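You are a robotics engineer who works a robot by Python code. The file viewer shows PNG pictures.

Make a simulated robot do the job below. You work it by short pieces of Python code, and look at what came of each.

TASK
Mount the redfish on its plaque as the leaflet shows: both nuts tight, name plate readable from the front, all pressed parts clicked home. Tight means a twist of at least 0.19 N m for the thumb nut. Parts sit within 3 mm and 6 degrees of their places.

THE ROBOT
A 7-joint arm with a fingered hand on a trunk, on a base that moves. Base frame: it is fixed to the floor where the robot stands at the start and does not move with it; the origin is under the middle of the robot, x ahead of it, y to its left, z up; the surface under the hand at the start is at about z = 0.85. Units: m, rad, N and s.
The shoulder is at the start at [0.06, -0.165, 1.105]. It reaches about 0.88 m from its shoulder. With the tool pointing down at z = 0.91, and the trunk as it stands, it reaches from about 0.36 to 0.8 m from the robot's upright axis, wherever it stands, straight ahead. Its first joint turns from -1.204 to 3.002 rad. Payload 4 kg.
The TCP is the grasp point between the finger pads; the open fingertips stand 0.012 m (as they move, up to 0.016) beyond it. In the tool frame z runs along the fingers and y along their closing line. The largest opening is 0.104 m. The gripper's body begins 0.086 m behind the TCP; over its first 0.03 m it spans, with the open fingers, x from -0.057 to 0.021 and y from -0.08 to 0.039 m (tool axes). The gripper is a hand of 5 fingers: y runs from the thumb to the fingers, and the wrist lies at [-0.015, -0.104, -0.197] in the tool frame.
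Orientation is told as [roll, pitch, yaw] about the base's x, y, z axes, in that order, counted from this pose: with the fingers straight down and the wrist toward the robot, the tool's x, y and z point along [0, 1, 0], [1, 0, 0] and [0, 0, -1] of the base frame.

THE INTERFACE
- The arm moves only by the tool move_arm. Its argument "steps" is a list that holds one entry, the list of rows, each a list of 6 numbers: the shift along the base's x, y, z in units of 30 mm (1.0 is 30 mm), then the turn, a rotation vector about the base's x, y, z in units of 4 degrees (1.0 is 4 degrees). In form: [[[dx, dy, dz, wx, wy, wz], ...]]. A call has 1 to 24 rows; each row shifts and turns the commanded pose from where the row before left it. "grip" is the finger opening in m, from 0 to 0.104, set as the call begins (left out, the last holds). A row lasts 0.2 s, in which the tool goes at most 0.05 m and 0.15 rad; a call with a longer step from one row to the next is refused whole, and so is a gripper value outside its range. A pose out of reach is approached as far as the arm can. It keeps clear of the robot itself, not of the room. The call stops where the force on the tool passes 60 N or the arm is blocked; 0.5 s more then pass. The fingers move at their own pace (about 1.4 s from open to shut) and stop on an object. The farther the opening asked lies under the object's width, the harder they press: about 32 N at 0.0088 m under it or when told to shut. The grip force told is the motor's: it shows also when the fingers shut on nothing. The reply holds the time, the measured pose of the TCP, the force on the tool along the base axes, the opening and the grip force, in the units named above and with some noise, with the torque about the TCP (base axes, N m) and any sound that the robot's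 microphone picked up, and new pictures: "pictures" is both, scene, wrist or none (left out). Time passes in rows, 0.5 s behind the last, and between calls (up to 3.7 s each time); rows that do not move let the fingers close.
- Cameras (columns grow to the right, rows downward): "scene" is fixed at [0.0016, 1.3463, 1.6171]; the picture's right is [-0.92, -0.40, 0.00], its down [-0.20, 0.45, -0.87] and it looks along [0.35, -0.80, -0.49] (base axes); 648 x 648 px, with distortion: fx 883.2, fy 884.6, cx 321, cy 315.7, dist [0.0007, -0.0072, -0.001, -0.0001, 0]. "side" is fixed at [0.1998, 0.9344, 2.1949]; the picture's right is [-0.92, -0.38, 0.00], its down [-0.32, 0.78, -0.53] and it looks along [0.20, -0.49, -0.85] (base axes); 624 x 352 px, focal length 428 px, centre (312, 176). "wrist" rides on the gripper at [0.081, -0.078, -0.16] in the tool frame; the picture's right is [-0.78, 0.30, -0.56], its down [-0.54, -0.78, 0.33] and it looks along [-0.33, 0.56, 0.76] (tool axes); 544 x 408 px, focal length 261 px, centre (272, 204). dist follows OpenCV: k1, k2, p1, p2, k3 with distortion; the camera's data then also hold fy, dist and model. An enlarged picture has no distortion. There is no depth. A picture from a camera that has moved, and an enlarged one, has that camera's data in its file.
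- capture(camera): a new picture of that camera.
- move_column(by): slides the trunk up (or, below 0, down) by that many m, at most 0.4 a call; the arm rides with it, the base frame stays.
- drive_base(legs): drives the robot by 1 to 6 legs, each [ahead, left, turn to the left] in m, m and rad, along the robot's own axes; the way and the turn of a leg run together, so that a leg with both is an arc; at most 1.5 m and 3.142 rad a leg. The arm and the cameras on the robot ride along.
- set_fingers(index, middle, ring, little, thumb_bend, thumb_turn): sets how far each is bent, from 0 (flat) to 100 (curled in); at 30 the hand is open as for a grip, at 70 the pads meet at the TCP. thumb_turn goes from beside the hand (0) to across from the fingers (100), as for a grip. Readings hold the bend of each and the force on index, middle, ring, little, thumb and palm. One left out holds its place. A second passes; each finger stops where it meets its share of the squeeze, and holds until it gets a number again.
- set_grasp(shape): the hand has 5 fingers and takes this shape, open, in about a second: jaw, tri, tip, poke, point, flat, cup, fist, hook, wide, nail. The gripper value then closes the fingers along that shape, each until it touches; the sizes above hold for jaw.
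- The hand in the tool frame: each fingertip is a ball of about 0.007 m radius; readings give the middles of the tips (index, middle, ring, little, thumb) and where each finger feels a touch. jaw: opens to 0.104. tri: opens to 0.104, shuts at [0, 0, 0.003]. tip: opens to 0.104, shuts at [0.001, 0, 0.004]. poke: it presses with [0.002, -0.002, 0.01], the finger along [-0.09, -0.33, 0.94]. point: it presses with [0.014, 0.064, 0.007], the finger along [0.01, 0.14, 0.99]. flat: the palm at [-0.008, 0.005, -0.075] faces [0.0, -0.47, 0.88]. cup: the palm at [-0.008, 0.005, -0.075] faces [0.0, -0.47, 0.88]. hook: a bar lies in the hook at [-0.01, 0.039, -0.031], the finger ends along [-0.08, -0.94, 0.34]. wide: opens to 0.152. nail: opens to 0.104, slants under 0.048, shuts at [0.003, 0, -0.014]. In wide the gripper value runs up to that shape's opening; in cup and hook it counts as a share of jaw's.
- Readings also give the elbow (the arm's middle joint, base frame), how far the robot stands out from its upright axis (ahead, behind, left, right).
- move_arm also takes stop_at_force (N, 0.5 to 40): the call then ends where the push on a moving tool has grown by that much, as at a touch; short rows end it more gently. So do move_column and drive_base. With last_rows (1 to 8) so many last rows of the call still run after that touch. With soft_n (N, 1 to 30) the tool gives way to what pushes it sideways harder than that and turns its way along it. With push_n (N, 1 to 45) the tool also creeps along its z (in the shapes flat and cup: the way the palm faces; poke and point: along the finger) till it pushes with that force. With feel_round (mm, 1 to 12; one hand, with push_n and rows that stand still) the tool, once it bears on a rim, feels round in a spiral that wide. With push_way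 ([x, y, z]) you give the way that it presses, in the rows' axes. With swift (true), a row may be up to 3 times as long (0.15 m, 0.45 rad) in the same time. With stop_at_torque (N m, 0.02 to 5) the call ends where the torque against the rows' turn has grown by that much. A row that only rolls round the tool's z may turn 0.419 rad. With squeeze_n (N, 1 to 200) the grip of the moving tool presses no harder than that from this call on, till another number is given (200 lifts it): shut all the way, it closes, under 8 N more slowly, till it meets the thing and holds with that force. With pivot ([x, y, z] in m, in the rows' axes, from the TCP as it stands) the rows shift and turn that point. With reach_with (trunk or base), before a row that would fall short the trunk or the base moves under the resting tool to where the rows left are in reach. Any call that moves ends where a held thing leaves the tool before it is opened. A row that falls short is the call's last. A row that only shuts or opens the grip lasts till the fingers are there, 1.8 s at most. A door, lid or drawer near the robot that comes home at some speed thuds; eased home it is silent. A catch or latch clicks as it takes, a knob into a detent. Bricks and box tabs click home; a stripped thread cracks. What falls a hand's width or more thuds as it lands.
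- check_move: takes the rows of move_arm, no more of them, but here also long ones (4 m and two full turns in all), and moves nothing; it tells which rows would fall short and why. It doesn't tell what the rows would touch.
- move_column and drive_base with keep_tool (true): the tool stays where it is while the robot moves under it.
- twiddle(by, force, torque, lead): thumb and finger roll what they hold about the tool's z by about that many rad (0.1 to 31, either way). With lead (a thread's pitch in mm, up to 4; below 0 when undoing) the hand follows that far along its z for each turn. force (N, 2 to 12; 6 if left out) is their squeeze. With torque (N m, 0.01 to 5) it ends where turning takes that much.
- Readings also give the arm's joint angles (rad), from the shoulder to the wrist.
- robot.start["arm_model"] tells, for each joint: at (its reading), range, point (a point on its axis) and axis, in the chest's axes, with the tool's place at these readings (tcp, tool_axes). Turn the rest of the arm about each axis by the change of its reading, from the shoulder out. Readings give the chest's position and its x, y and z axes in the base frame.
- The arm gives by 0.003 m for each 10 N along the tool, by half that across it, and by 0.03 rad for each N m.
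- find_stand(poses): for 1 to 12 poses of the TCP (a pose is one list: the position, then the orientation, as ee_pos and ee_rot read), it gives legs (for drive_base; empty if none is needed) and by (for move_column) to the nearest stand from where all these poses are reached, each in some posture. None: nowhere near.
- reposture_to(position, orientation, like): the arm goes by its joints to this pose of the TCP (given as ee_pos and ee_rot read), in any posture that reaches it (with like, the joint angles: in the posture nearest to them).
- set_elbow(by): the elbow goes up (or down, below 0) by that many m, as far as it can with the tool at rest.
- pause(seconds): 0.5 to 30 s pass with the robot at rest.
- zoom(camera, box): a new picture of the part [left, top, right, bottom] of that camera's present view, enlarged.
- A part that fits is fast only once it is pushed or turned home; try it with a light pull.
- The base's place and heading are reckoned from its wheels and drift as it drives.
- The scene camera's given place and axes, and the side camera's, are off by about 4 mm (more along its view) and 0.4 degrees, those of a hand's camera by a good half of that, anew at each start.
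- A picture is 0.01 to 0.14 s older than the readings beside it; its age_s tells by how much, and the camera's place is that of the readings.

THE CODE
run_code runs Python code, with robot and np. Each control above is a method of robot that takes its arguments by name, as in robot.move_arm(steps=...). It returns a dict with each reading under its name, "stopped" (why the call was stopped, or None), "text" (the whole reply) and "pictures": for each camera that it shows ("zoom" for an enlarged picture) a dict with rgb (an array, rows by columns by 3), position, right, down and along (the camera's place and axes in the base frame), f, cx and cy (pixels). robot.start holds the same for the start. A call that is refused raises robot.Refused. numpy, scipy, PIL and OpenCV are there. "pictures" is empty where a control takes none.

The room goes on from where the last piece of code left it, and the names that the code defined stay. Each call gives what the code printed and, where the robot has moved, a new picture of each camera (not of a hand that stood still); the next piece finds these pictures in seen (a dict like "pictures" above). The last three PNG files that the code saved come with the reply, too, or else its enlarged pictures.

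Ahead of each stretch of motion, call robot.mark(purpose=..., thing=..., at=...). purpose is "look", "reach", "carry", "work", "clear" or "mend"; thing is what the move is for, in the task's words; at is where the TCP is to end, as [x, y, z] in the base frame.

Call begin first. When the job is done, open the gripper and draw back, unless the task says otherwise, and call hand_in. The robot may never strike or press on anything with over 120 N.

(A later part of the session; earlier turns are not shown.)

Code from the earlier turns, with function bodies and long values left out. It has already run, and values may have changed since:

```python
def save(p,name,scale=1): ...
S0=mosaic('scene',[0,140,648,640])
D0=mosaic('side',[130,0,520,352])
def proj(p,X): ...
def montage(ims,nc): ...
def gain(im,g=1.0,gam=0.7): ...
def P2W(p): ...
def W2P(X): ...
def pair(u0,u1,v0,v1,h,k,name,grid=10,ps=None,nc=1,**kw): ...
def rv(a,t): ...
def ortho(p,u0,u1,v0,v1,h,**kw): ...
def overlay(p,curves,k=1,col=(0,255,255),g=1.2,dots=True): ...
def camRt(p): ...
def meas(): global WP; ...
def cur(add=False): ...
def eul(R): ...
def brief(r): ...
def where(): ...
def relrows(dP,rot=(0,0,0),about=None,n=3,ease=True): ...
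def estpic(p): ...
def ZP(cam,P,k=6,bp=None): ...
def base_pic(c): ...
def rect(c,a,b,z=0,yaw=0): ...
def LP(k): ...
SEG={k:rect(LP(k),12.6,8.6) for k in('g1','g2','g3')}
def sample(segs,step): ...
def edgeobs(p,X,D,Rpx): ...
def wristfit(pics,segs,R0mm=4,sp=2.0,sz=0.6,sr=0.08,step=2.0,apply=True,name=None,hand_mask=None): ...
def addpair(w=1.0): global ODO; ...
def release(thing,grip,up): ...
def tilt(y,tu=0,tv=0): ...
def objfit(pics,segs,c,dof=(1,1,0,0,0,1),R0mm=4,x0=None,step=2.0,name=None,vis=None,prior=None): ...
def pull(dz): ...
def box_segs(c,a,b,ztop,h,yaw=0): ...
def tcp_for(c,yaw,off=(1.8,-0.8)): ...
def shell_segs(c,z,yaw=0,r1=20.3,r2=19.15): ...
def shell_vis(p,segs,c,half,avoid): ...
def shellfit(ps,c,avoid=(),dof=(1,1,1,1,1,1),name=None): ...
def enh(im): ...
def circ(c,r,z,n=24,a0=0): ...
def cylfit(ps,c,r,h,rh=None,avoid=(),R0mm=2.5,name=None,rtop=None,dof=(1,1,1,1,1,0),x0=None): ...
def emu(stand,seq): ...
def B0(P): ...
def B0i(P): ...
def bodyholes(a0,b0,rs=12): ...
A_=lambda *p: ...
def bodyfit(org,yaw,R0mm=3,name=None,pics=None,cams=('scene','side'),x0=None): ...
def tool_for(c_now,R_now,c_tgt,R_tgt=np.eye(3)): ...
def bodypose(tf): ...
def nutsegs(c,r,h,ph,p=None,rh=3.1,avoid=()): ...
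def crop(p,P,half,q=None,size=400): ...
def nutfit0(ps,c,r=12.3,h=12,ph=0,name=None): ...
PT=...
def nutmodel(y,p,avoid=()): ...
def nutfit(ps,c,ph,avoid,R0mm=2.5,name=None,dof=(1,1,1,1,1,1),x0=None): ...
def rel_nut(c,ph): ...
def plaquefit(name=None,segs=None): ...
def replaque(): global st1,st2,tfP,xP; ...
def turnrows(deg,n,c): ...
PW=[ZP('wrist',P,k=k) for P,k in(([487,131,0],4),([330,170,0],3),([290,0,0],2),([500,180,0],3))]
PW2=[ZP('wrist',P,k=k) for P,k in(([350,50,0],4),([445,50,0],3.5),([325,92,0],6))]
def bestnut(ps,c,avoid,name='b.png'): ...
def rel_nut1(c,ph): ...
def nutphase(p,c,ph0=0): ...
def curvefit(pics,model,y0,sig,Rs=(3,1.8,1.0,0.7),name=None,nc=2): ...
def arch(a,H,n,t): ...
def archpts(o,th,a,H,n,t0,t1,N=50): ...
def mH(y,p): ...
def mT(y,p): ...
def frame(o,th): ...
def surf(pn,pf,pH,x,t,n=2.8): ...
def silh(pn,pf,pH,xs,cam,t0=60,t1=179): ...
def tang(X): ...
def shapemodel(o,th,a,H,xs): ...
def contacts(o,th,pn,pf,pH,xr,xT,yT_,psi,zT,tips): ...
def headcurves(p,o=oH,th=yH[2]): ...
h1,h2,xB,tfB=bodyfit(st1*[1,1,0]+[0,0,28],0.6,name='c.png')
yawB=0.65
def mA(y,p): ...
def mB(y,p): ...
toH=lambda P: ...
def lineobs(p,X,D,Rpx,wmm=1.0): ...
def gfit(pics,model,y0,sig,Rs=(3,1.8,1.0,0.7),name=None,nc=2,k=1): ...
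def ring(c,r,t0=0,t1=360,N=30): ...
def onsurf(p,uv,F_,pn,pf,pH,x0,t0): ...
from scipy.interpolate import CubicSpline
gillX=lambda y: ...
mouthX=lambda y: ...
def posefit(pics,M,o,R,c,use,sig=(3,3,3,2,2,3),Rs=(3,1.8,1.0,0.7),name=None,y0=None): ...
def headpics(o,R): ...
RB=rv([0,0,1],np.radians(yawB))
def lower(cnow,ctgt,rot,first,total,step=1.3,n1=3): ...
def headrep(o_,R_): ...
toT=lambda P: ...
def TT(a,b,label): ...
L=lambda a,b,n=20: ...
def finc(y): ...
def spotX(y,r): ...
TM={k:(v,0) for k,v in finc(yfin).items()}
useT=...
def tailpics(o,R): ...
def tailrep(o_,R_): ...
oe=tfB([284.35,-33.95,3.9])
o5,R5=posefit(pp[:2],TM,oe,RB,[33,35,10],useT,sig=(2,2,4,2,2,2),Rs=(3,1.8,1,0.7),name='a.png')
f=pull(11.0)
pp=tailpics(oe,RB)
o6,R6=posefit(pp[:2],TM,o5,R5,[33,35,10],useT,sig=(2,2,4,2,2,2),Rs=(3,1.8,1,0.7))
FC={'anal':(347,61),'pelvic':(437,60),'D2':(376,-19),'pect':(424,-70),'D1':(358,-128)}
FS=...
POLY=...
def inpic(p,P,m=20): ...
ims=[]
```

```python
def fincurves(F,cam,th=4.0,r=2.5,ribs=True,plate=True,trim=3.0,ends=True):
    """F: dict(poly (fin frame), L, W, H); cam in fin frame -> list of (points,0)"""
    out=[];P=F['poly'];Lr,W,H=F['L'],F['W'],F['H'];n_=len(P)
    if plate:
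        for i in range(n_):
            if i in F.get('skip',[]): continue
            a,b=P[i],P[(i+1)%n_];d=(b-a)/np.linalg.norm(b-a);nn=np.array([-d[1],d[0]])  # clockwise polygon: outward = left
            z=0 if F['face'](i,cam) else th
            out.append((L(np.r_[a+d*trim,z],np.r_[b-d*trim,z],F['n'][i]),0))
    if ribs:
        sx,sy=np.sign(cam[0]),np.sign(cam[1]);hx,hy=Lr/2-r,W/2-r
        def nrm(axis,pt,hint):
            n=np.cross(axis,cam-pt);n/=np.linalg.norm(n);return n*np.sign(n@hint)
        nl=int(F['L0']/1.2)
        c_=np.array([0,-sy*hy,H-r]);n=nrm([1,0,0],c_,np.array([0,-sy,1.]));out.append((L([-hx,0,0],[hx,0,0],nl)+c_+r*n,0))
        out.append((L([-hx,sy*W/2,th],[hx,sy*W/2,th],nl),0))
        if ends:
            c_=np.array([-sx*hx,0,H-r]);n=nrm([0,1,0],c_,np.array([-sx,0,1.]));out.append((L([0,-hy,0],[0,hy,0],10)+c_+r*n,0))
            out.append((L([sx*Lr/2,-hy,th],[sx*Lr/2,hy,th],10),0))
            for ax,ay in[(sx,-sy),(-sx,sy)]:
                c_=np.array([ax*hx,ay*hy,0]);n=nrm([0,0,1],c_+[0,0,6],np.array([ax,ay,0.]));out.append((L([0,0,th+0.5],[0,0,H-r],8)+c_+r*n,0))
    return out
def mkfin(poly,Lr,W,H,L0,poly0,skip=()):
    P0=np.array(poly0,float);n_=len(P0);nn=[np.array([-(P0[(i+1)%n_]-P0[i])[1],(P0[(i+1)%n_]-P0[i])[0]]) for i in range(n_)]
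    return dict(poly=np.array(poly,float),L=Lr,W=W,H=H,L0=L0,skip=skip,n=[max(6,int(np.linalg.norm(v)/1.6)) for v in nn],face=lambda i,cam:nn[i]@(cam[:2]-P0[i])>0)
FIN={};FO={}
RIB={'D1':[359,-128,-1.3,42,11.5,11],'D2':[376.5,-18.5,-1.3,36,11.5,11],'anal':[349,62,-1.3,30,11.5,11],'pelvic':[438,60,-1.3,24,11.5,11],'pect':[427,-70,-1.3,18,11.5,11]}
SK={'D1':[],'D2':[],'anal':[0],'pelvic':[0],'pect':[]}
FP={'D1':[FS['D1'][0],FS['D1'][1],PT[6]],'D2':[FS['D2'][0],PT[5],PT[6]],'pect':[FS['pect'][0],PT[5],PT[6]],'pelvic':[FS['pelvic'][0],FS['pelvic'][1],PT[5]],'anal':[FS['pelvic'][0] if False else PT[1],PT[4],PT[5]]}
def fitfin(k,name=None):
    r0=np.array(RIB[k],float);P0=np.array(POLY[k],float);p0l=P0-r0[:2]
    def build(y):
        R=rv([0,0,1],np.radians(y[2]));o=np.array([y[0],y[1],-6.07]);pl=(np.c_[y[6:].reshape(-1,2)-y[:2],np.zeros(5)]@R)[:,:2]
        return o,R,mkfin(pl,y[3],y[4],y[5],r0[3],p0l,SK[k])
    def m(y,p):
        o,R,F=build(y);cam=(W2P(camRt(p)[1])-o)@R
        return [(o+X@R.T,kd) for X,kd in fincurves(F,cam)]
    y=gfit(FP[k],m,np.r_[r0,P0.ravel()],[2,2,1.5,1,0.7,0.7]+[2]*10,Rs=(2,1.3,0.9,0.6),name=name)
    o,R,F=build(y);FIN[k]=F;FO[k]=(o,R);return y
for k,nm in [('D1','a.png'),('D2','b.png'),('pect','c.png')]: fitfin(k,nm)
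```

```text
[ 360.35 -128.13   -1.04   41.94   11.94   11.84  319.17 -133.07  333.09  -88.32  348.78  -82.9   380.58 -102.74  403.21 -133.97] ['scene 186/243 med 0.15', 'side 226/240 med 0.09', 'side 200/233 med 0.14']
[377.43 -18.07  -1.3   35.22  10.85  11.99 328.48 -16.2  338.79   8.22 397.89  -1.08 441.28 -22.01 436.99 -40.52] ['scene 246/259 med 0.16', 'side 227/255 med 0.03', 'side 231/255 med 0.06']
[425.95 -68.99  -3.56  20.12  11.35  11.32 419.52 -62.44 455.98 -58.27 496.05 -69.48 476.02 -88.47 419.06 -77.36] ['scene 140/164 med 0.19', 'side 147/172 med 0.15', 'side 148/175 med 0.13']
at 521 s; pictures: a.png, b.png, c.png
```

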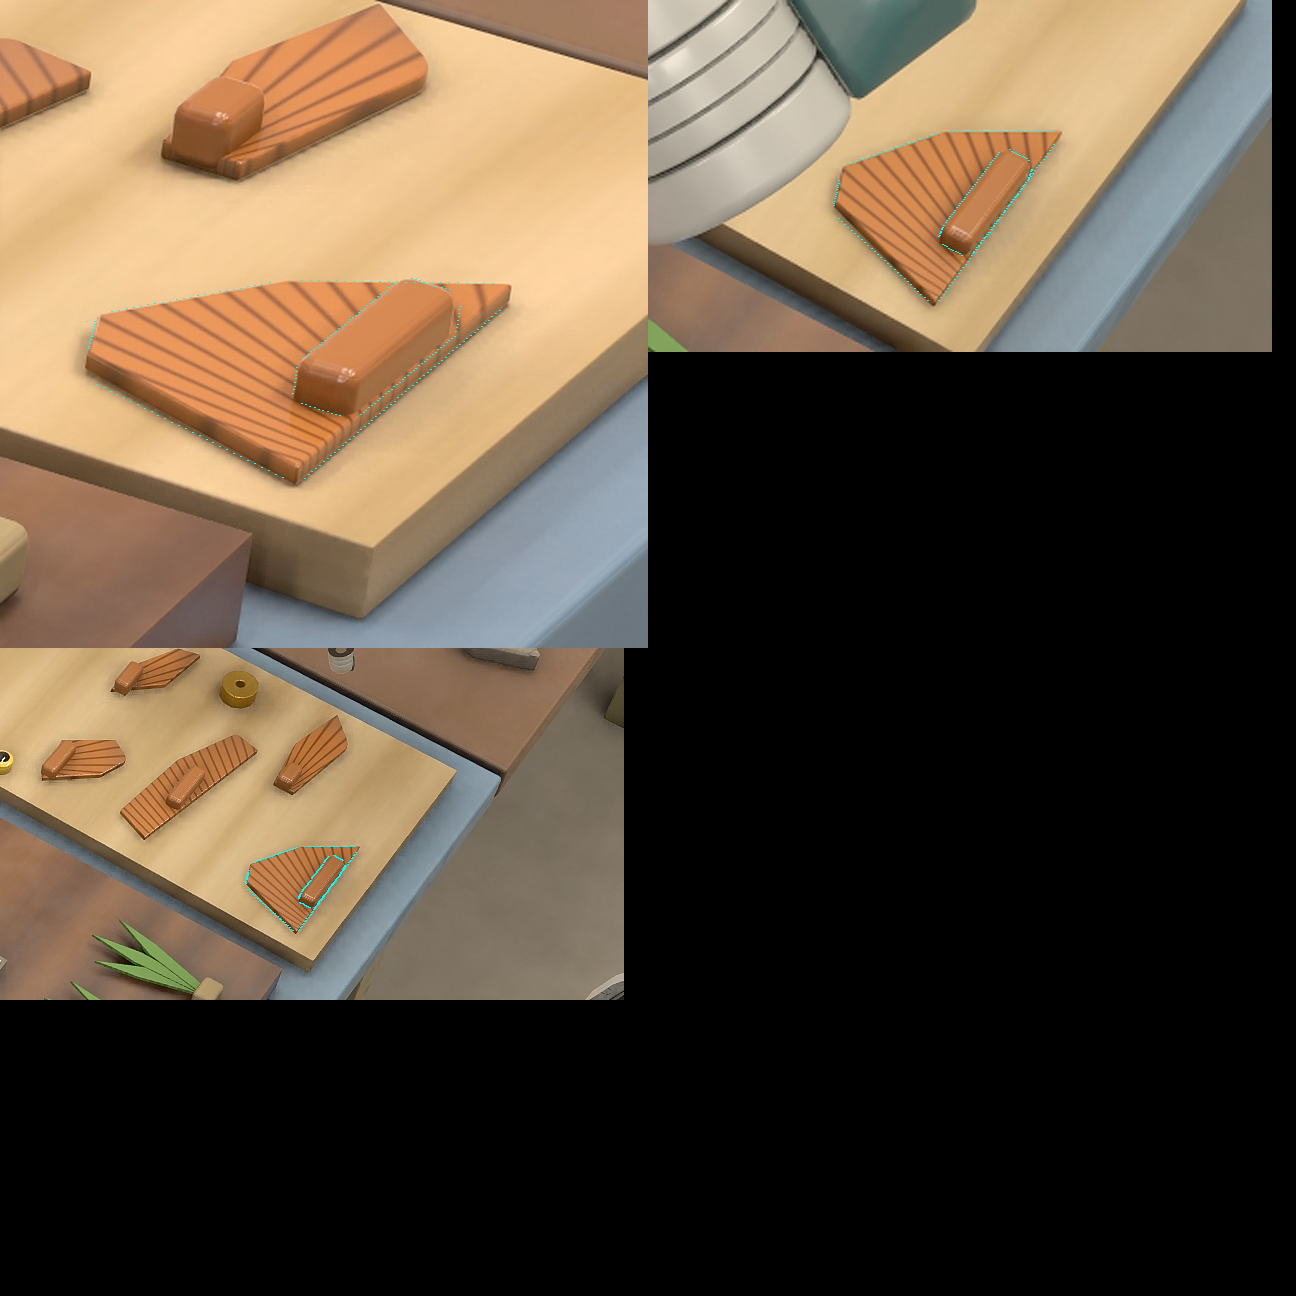

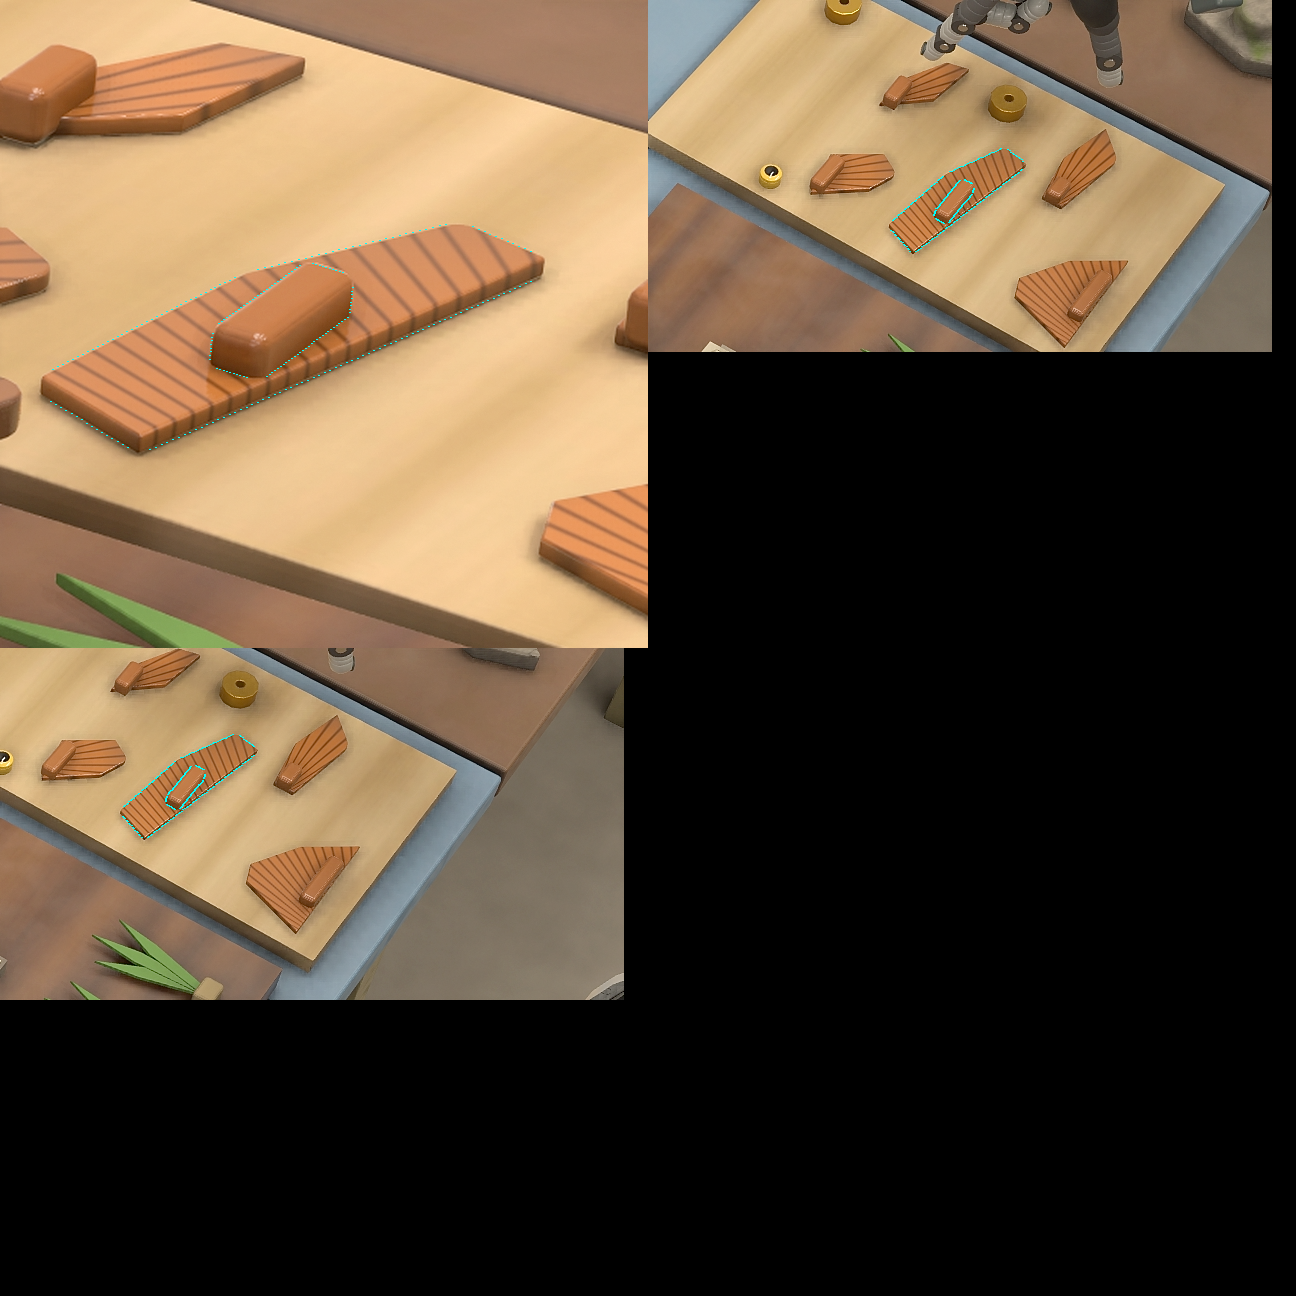

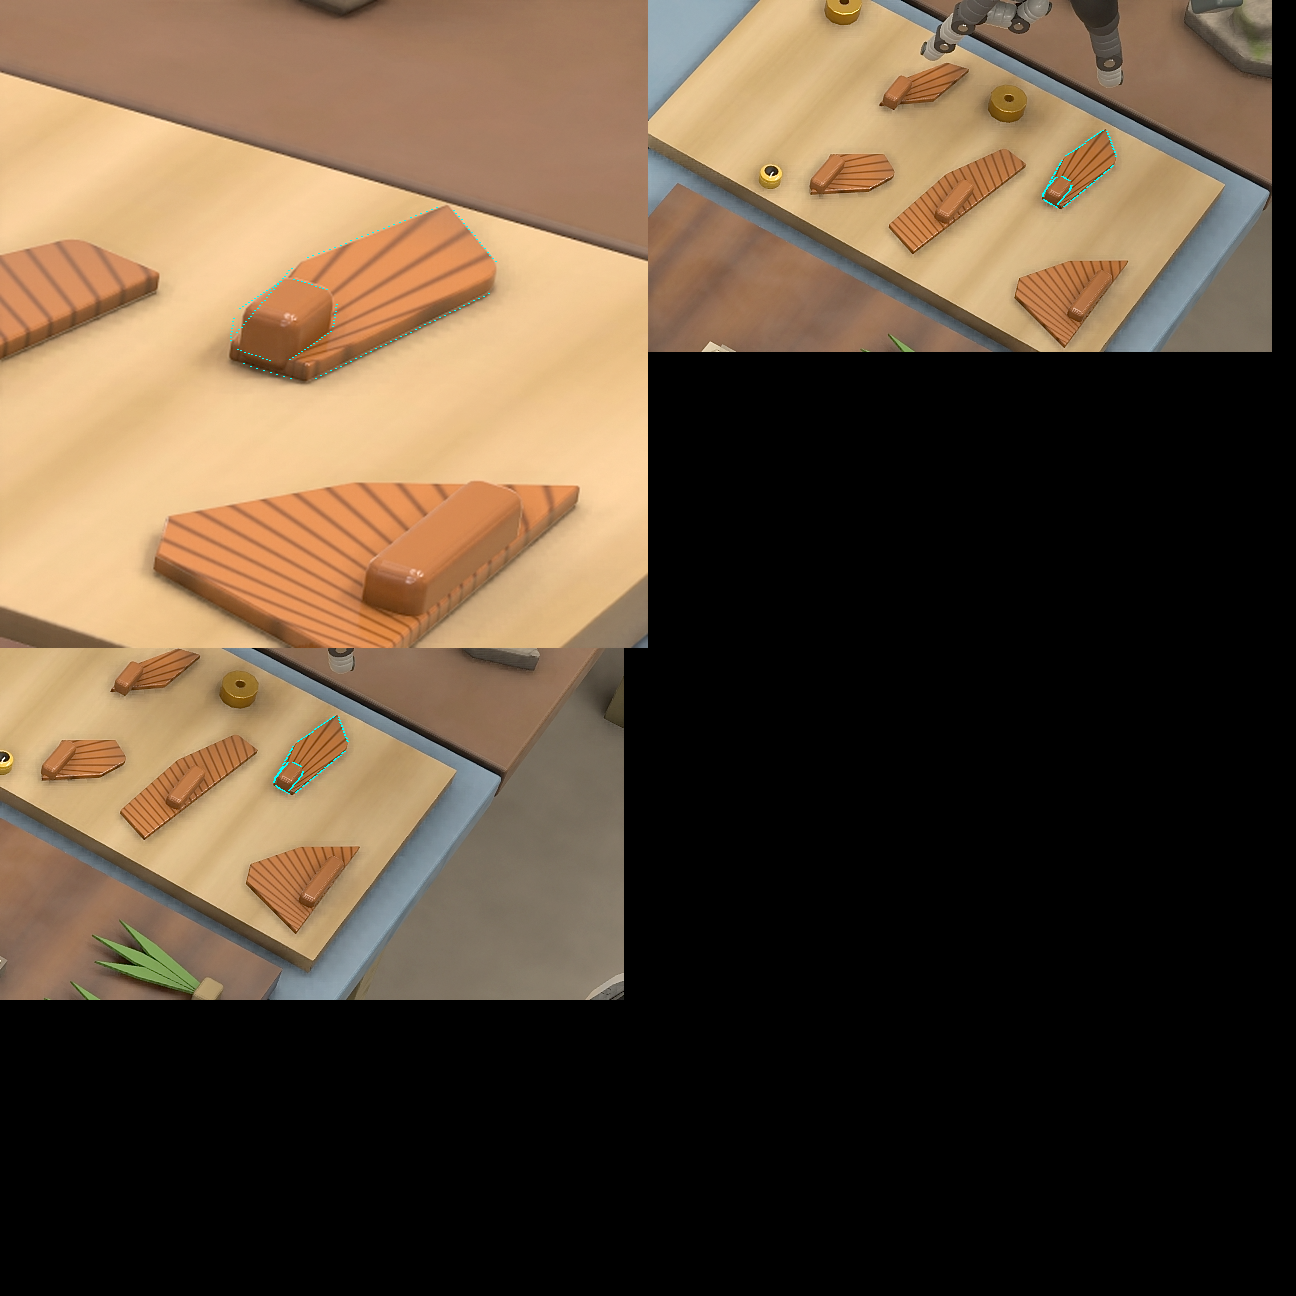

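```python
def fincurves(F,cam,r=2.5,ribs=True,plate=True,trim=3.0,ends=True):
    out=[];P=F['poly'];Lr,W,H,th,zb=F['L'],F['W'],F['H'],F['th'],F['zb'];n_=len(P)
    if plate:
        for i in range(n_):
            if i in F.get('skip',[]): continue
            a,b=P[i],P[(i+1)%n_];d=(b-a)/np.linalg.norm(b-a)
            z=zb if F['face'](i,cam) else th
            out.append((L(np.r_[a+d*trim,z],np.r_[b-d*trim,z],F['n'][i]),0))
    if ribs:
        sx,sy=np.sign(cam[0]),np.sign(cam[1]);hx,hy=Lr/2-r,W/2-r
        def nrm(axis,pt,hint):
            n=np.cross(axis,cam-pt);n/=np.linalg.norm(n);return n*np.sign(n@hint)
        nl=int(F['L0']/1.2)
        c_=np.array([0,-sy*hy,H-r]);n=nrm([1,0,0],c_,np.array([0,-sy,1.]));out.append((L([-hx,0,0],[hx,0,0],nl)+c_+r*n,0))
        out.append((L([-hx,sy*W/2,th],[hx,sy*W/2,th],nl),0))
        if ends:
            c_=np.array([-sx*hx,0,H-r]);n=nrm([0,1,0],c_,np.array([-sx,0,1.]));out.append((L([0,-hy,0],[0,hy,0],10)+c_+r*n,0))
            if not(F.get('noend') and sx<0): out.append((L([sx*Lr/2,-hy,th],[sx*Lr/2,hy,th],10),0))
            for ax,ay in[(sx,-sy),(-sx,sy)]:
                c_=np.array([ax*hx,ay*hy,0]);n=nrm([0,0,1],c_+[0,0,6],np.array([ax,ay,0.]));out.append((L([0,0,th+0.5],[0,0,H-r],8)+c_+r*n,0))
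    return out
def fitfin(k,name=None,Rs=(1.3,0.9,0.6),sg=[1.5,1.5,0.4,0.2,0.1,0.3]):
    r0=np.array(RIB[k],float);P0=np.array(POLY[k],float);p0l=P0-r0[:2]
    def build(y):
        R=rv([0,0,1],np.radians(y[2]));o=np.array([y[0],y[1],-6.07]);pl=(np.c_[y[8:].reshape(-1,2)-y[:2],np.zeros(5)]@R)[:,:2]
        F=mkfin(pl,y[3],y[4],y[5],r0[3],p0l,SK[k]);F.update(th=y[6],zb=y[7],noend=k in('pect','pelvic','anal'));return o,R,F
    def m(y,p):
        o,R,F=build(y);cam=(W2P(camRt(p)[1])-o)@R
        return [(o+X@R.T,kd) for X,kd in fincurves(F,cam)]
    y=gfit(FP[k],m,np.r_[r0,4.2,0.6,P0.ravel()],sg+[0.4,0.5]+[2]*10,Rs=Rs,name=name)
    o,R,F=build(y);FIN[k]=F;FO[k]=(o,R);return y
RIB={'D1':[360.2,-127.7,-1.3,41,11,12],'D2':[377.4,-18.1,-1.3,35,11,12],'anal':[349.5,62.3,-1.3,29,11,12],'pelvic':[438.5,60.3,-1.3,23,11,12],'pect':[427.3,-69.3,-1.3,17,11,12]}
POLY['D1']=[(319.2,-133.1),(333.1,-88.3),(348.8,-82.9),(380.6,-102.7),(403.2,-134)];POLY['D2']=[(328.5,-16.2),(338.8,8.2),(397.9,-1.1),(441.3,-22),(437,-40.5)]
POLY['pect']=[(419.5,-62.4),(456,-58.3),(496,-69.5),(476,-88.5),(419,-77.4)];SK['pect']=[0]
for k in ['D1','D2']: FP[k]=FP[k][:2];fitfin(k)
FP['pect']=FP['pect'][:2];fitfin('pect','a.png');FP['pelvic']=FP['pelvic'][:2];fitfin('pelvic','b.png',Rs=(2,1.3,0.9,0.6));FP['anal']=[PT[1],PT[5],PW2[0]];fitfin('anal','c.png',Rs=(2,1.3,0.9,0.6));
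```

```text
[ 359.98 -128.01   -1.2    40.91   11.36   12.17    3.8    -1.04  319.53 -132.73  336.55  -87.    349.51  -83.22  380.8  -102.72  403.36 -133.69] ['scene 210/238 med 0.04', 'side 220/238 med 0.07']
[377.78 -17.9   -1.39  34.98  10.92  11.82   3.73  -0.53 328.93 -16.03 339.23   8.24 398.25  -1.   441.5  -21.94 437.48 -40.36] ['scene 234/257 med 0.05', 'side 217/250 med 0.02']
[427.17 -69.01  -1.4   16.96  10.97  11.54   3.7   -0.67 420.2  -62.43 456.04 -58.15 496.42 -69.36 476.45 -88.24 419.47 -77.11] ['scene 137/141 med 0.05', 'side 110/135 med 0.03']
[439.92  60.9   -0.48  23.13  10.83  11.84   4.    -0.45 426.32  67.71 457.22  63.19 485.47  47.61 488.92  32.66 452.63  38.84] ['scene 125/139 med 0.07', 'side 128/132 med 0.08']
[349.48  62.69  -1.53  29.38  10.69  12.01   4.05   0.23 332.    65.21 367.75  70.42 388.65  41.34 378.47  26.12 358.08  33.65] ['scene 143/144 med 0.08', 'side 132/143 med 0.02', 'wrist 133/138 med 0.05']
at 521 s; pictures: a.png, b.png, c.png
```

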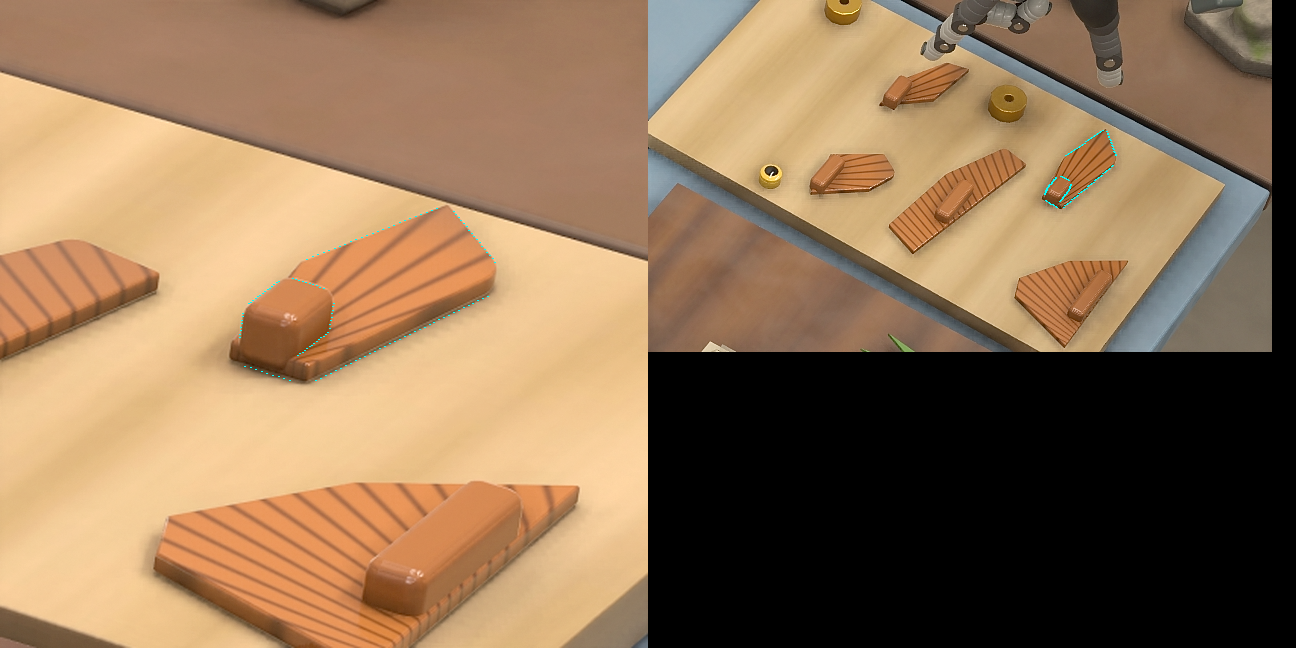

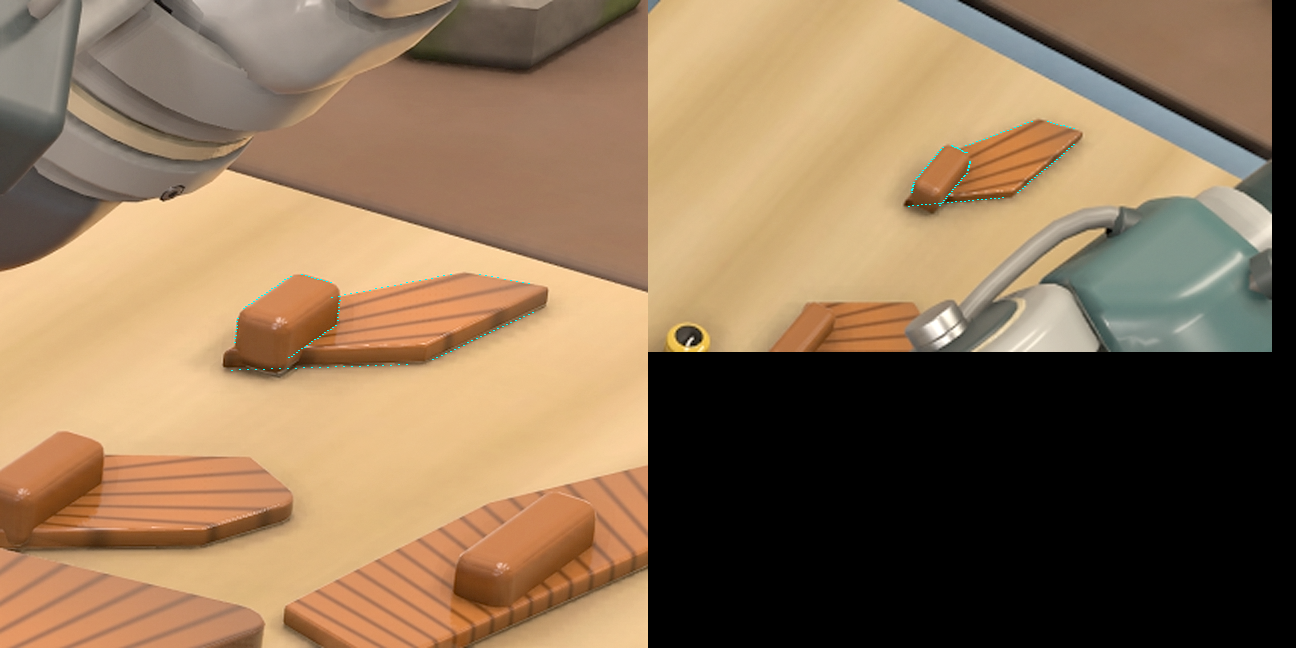

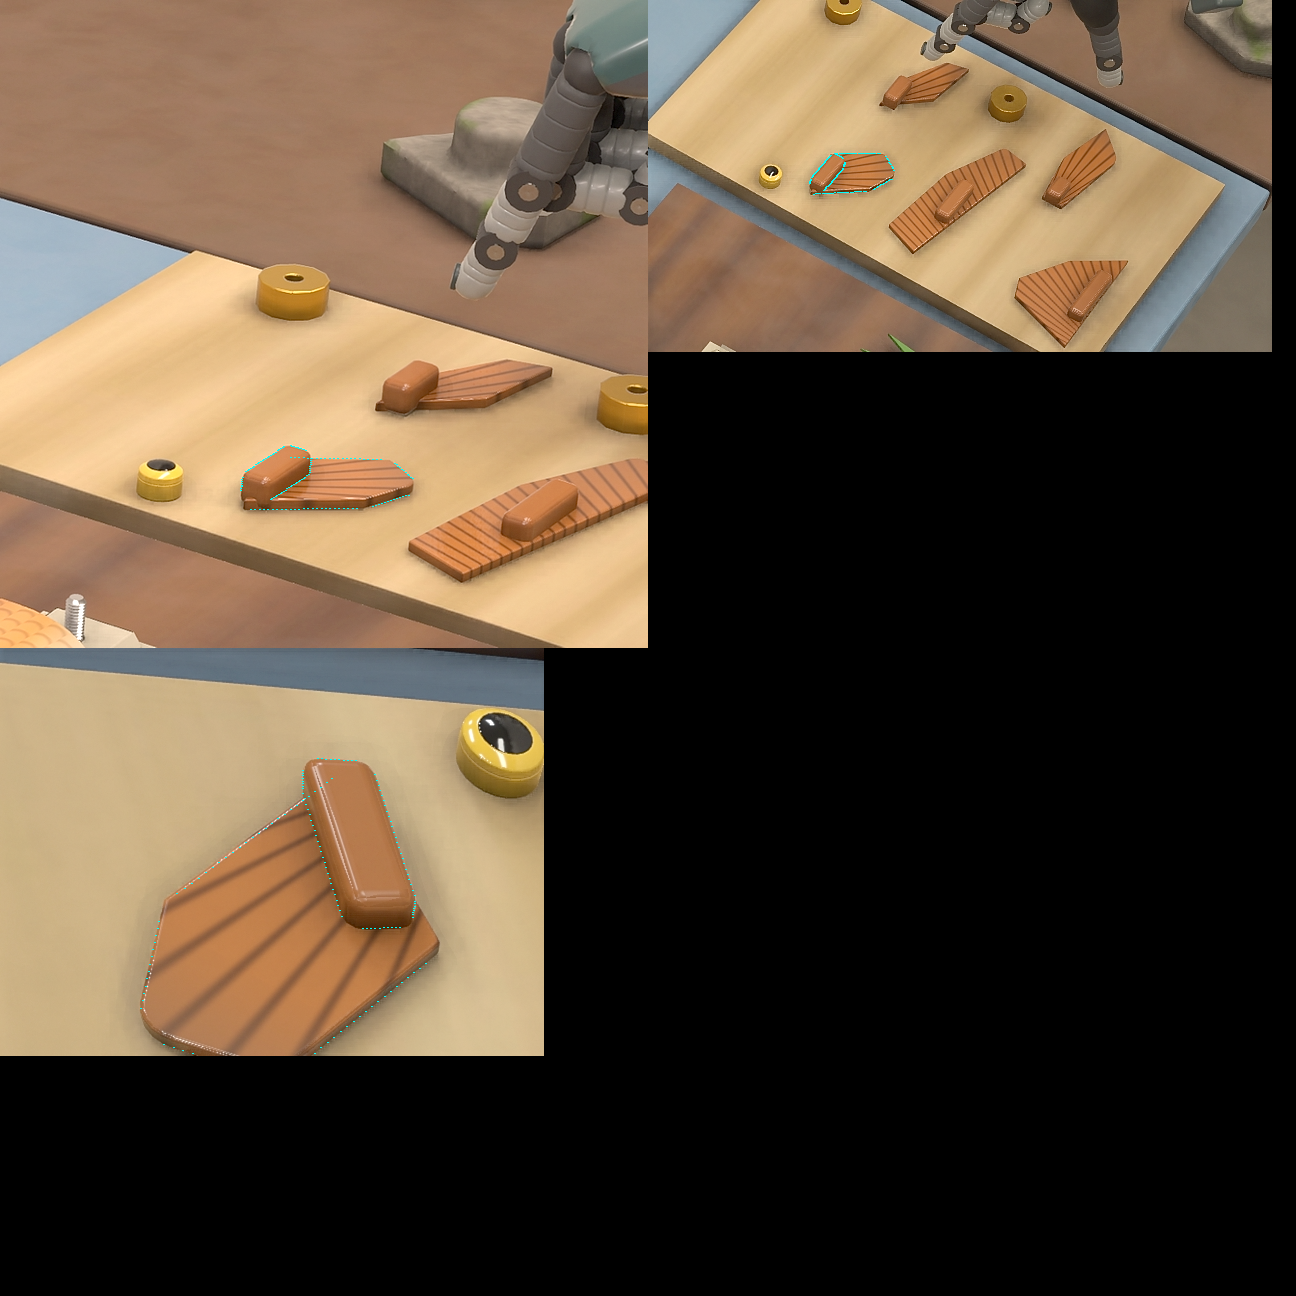

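```python
h1,h2,xB,tfB2=bodyfit(tfB([0,0,0]),yawB,pics=[ZP('scene',tfB([80,-40,25]),k=8),ZP('scene',tfB([238,-50,10]),k=8),ZP('side',tfB([80,-40,25]),k=8),ZP('side',tfB([238,-50,10]),k=8)])
SOCK={'D1':[113,72.3,12.1,43],'D2':[213.2,63.5,12.1,37],'pelvic':[85.8,-63.2,12.1,25],'anal':[238.0,-54.7,12.1,31],'pect':[65.8,-11.9,56.0,19]}
WP=estpic({**robot.capture(camera='wrist')['pictures']['wrist'],'cam':'wrist'})
sp={k:ZP('side',tfB(SOCK[k][:3]),k=14) for k in SOCK};wp2=ZP('wrist',tfB(SOCK['D2'][:3]),k=5);wp3=ZP('wrist',tfB(SOCK['anal'][:3]),k=5)
def sockc(k,dx=0,dy=0,dz=0,ins=0.0):
    x,y,z,l=SOCK[k];x+=dx;y+=dy;z+=dz;a,b=l/2-ins,6.2-ins
    return [tfB(L([x-a+1,y-b,z],[x+a-1,y-b,z],int(l))),tfB(L([x-a+1,y+b,z],[x+a-1,y+b,z],int(l))),tfB(L([x-a,y-b+1,z],[x-a,y+b-1,z],10)),tfB(L([x+a,y-b+1,z],[x+a,y+b-1,z],10))]
save(montage([overlay(p,[proj(p,P2W(X)) for X in sockc(k)],k=1.3) for k,p in list(sp.items())[:4]],2),'a.png')
save(montage([overlay(p,[proj(p,P2W(X)) for X in sockc(k)],k=1.4) for k,p in [('D2',wp2),('anal',wp3)]],2),'b.png')
```

```text
objfit [ 0.39  0.17 -0.21  0.18  0.   -0.  ] ['scene n=217 inl=207 med=0.05', 'scene n=199 inl=186 med=0.07', 'side n=244 inl=200 med=0.11', 'side n=227 inl=188 med=0.09']
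bottom of holes [-178.     15.56   27.67] [143.18  19.17  27.68] yaw 0.65
at 521 s; pictures: a.png, b.png
```

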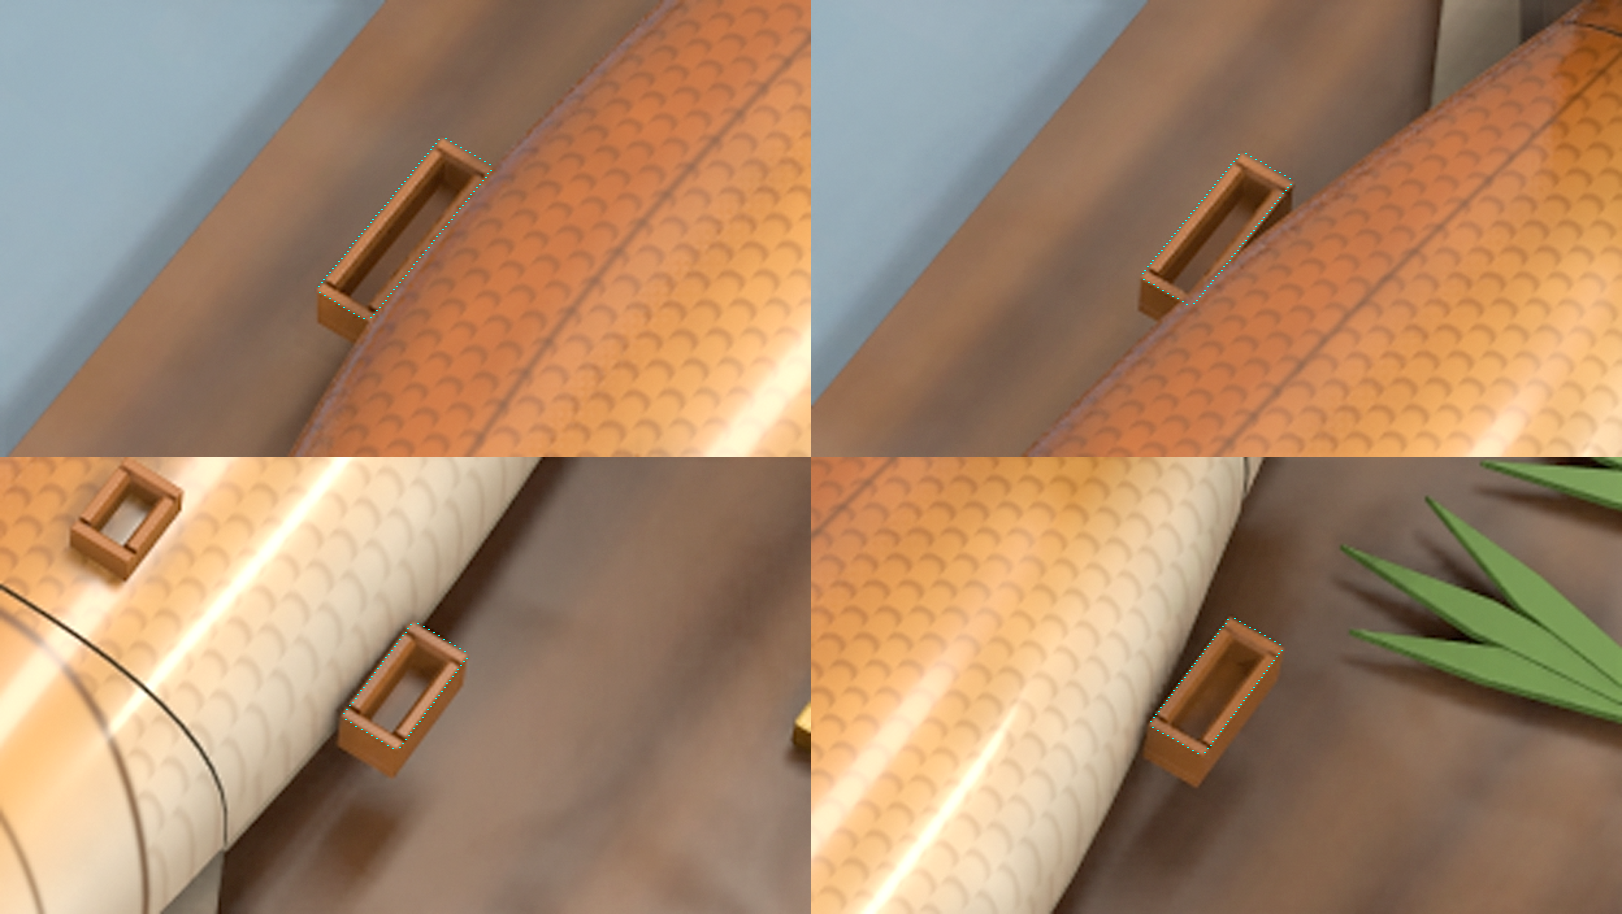

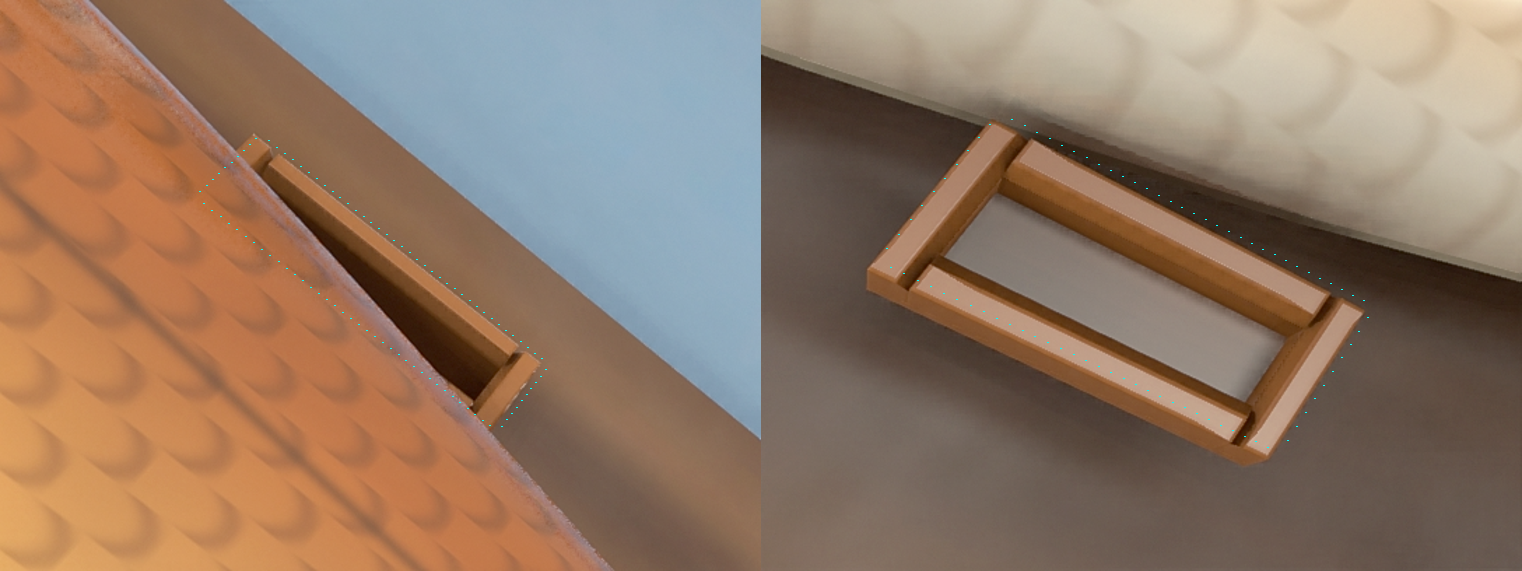

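```python
def sockm(k,y,p):
    """silhouette edges of the socket as seen from this camera"""
    x,yy,z,l=SOCK[k];x+=y[0];yy+=y[1];z+=y[2];a,b=l/2,6.2;cam=(W2P(camRt(p)[1])-tfB([x,yy,z]))@RB;sx,sy=np.sign(cam[0]),np.sign(cam[1]);zb=z-12.1 if k!='pect' else None
    out=[L([x-a+1,yy-sy*b,z],[x+a-1,yy-sy*b,z],int(l)),L([x-sx*a,yy-b+1,z],[x-sx*a,yy+b-1,z],12),L([x+sx*a,yy-b+1,z],[x+sx*a,yy+b-1,z],12)]
    if not(k in('D1','D2') and p['cam']=='wrist'): out.append(L([x-a+1,yy+sy*b,z],[x+a-1,yy+sy*b,z],int(l)))
    if k in('D1','D2') and p['cam']=='side': out.append(L([x-a,yy+b,z-1],[x-a,yy+b,z-9],8))
    return [(tfB(X),0) for X in out]
for k in SOCK:
    print(k,end=' ');gfit([sp[k]],lambda y,p:sockm(k,y,p),[0,0,0],[1,1,0.01],Rs=(1,0.7,0.5))
for k in ['pelvic','anal','pect']:
    q=ZP('scene',tfB(SOCK[k][:3]),k=14);print(k,'both',end=' ');gfit([sp[k],q],lambda y,p:sockm(k,y,p),[0,0,0],[1,1,1],Rs=(1,0.7,0.5))
print('wrist');gfit([wp3],lambda y,p:sockm('anal',y,p),[-0.5,-1,0],[1,1,0.01],Rs=(1,0.7,0.5));gfit([wp2],lambda y,p:sockm('D2',y,p),[-0.5,-1,0],[1,1,0.01],Rs=(1,0.7,0.5))
# body flanks
xk=np.array([42.9,90,140,190,240,283.2])
def bodyS(y):
    return CubicSpline(xk,np.r_[3.09-54.95,y[0:4],0.84-35.01]),CubicSpline(xk,np.r_[3.09+54.95,y[4:8],0.84+35.01]),CubicSpline(xk,np.r_[45.1,y[8:12],34.1])
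def bsurf(S_,x,t):
    yn,yf,H=[s(x) for s in S_];t=np.radians(t)
    return np.stack(np.broadcast_arrays(x,(yn+yf)/2-(yf-yn)/2*np.sign(np.cos(t))*np.abs(np.cos(t))**(2/2.8),3.9+H*np.abs(np.sin(t))**(2/2.8)),-1)
def bsil(S_,xs,cam,t0,t1):
    ts=np.linspace(t0,t1,200);X=bsurf(S_,xs[:,None],ts[None]);N=np.cross(bsurf(S_,xs[:,None]+0.2,ts[None])-X,bsurf(S_,xs[:,None],ts[None]+0.2)-X)
    g=(N*(cam-X)).sum(-1)/np.linalg.norm(N,axis=-1);out=[]
    for i in range(len(xs)):
        j=np.where(np.sign(g[i,:-1])!=np.sign(g[i,1:]))[0];t=ts[j[0]]+(ts[1]-ts[0])*g[i,j[0]]/(g[i,j[0]]-g[i,j[0]+1]) if len(j) else t1
        out.append(bsurf(S_,xs[i],t))
    return np.array(out)
bp=[ZP('scene',tfB([160,0,25]),k=3.6),ZP('side',tfB([160,0,25]),k=4.5)]
def bm(y,p):
    S_=bodyS(y);xs=np.arange(48,270,3.0);cam=(W2P(camRt(p)[1])-tfB([0,0,0]))@RB
    return [(tfB(bsil(S_,xs,cam,60,179)),0),(tfB(bsurf(S_,xs,0.0)*[1,1,0]),0)]
yb=gfit(bp,bm,[-57,-58.5,-55,-45.5,64.5,66,61.5,49.5,49,50.5,48,42],[2]*12,Rs=(3,2,1.2,0.8),name='a.png');BS=bodyS(yb)
```

```text
D1 [-0.1  -0.32 -0.  ] ['side 110/117 med 0.06']
D2 [-0.26 -0.36 -0.  ] ['side 102/104 med 0.06']
pelvic [ 0.02  0.22 -0.  ] ['side 74/74 med 0.05']
anal [-0.09  0.   -0.  ] ['side 86/86 med 0.06']
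pect [ 0.1 -0.1 -0. ] ['side 59/61 med 0.10']
pelvic both [ 0.29  0.29 -0.37] ['side 71/74 med 0.02', 'scene 73/74 med 0.07']
anal both [ 0.08  0.03 -0.19] ['side 86/86 med 0.07', 'scene 86/86 med 0.07']
pect both [ 0.29 -0.03 -0.31] ['side 59/61 med 0.09', 'scene 61/62 med 0.05']
wrist
[-0.67 -0.55 -0.  ] ['wrist 71/74 med 0.07']
[-0.73 -0.47 -0.  ] ['wrist 52/53 med 0.03']
[-55.42 -55.31 -51.74 -43.54  64.34  64.07  57.84  47.5   45.45  45.35  50.29  39.68] ['scene 100/117 med 0.11', 'side 93/138 med 0.19']
at 521 s; pictures: a.png
```

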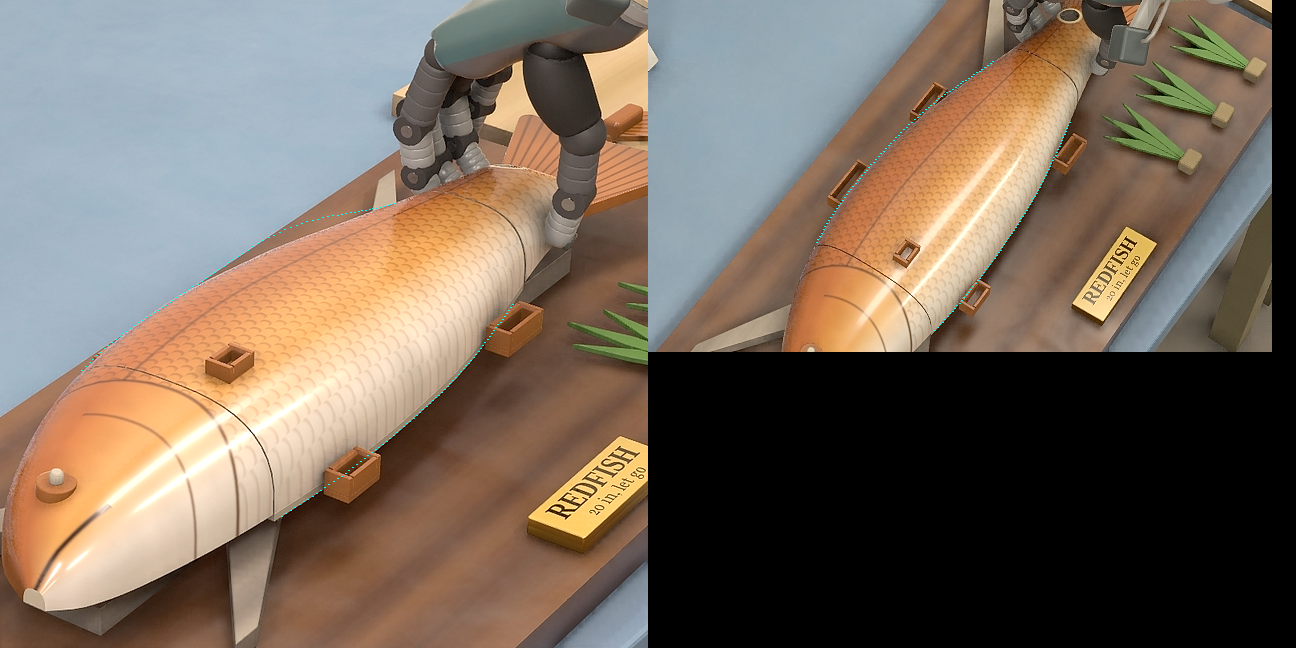

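```python
SOCK={'D1':[113.1,72.1,11.8,43],'D2':[213.15,63.35,11.8,37],'pelvic':[86.1,-62.9,11.8,25],'anal':[238.1,-54.67,11.8,31],'pect':[66.1,-11.93,55.7,19]}
yb=gfit(bp,bm,[-55.4,-55.3,-51.7,-43.5,64.3,64,58.5,47.5,46,45.5,43,39],[1]*12,Rs=(3,2,1.2,0.8));BS=bodyS(yb)
BP_=bsurf(BS,np.arange(43,283,0.5)[:,None],np.linspace(0,180,721)[None]).reshape(-1,3)
from scipy.spatial import cKDTree
KB=cKDTree(BP_)
for k in ['D1','D2','pelvic','anal']:
    x,y,z,l=SOCK[k];sg=np.sign(y);print(k)
    for end in(-1,1):
        for extra in (0,5):
            xb=x+end*((l-2)/2+6.5+extra)
            print('  end',end,'open+',extra,'ball',[round(KB.query([xb,y+sg*o,z+12.5])[0]-7,1) for o in(0,1.5,3)],'joint(r9.5,+18)',round(KB.query([xb+end*6,y,z+12.5+18])[0]-9.5,1))
for k in FIN: print(k,FIN[k]['poly'].round(1).tolist())
```

```text
[-55.37 -55.3  -51.74 -43.52  64.54  64.31  58.19  47.67  44.71  43.94  41.22  36.78] ['scene 129/136 med 0.09', 'side 114/146 med 0.18']
D1
  end -1 open+ 0 ball [2.8, 4.3, 5.7] joint(r9.5,+18) 8.4
  end -1 open+ 5 ball [3.2, 4.6, 6.1] joint(r9.5,+18) 8.8
  end 1 open+ 0 ball [2.9, 4.3, 5.8] joint(r9.5,+18) 8.7
  end 1 open+ 5 ball [3.2, 4.7, 6.1] joint(r9.5,+18) 9.1
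D2
  end -1 open+ 0 ball [0.3, 1.7, 3.1] joint(r9.5,+18) 5.8
  end -1 open+ 5 ball [-0.5, 0.9, 2.3] joint(r9.5,+18) 5.1
  end 1 open+ 0 ball [9.7, 11.1, 12.5] joint(r9.5,+18) 16.2
  end 1 open+ 5 ball [10.9, 12.3, 13.7] joint(r9.5,+18) 17.3
pelvic
  end -1 open+ 0 ball [3.6, 5.0, 6.5] joint(r9.5,+18) 8.9
  end -1 open+ 5 ball [3.9, 5.4, 6.8] joint(r9.5,+18) 9.2
  end 1 open+ 0 ball [2.3, 3.7, 5.2] joint(r9.5,+18) 7.7
  end 1 open+ 5 ball [2.2, 3.7, 5.1] joint(r9.5,+18) 7.7
anal
  end -1 open+ 0 ball [2.2, 3.6, 5.0] joint(r9.5,+18) 7.7
  end -1 open+ 5 ball [1.4, 2.8, 4.2] joint(r9.5,+18) 7.1
  end 1 open+ 0 ball [10.0, 11.4, 12.8] joint(r9.5,+18) 16.5
  end 1 open+ 5 ball [11.0, 12.4, 13.9] joint(r9.5,+18) 17.3
D1 [[-40.3, -5.6], [-24.3, 40.5], [-11.4, 44.6], [20.3, 25.7], [43.5, -4.8]]
D2 [[-48.9, 0.7], [-39.2, 25.2], [20.1, 17.4], [63.8, -2.5], [60.2, -21.0]]
pect [[-7.1, 6.4], [28.6, 11.6], [69.2, 1.3], [49.7, -18.0], [-7.5, -8.3]]
pelvic [[-13.7, 6.7], [17.3, 2.4], [45.7, -12.9], [49.2, -27.8], [12.9, -22.0]]
anal [[-17.5, 2.1], [18.1, 8.2], [39.7, -20.3], [30.0, -35.8], [9.4, -28.8]]
at 521 s; pictures: none, as the robot has not moved
```

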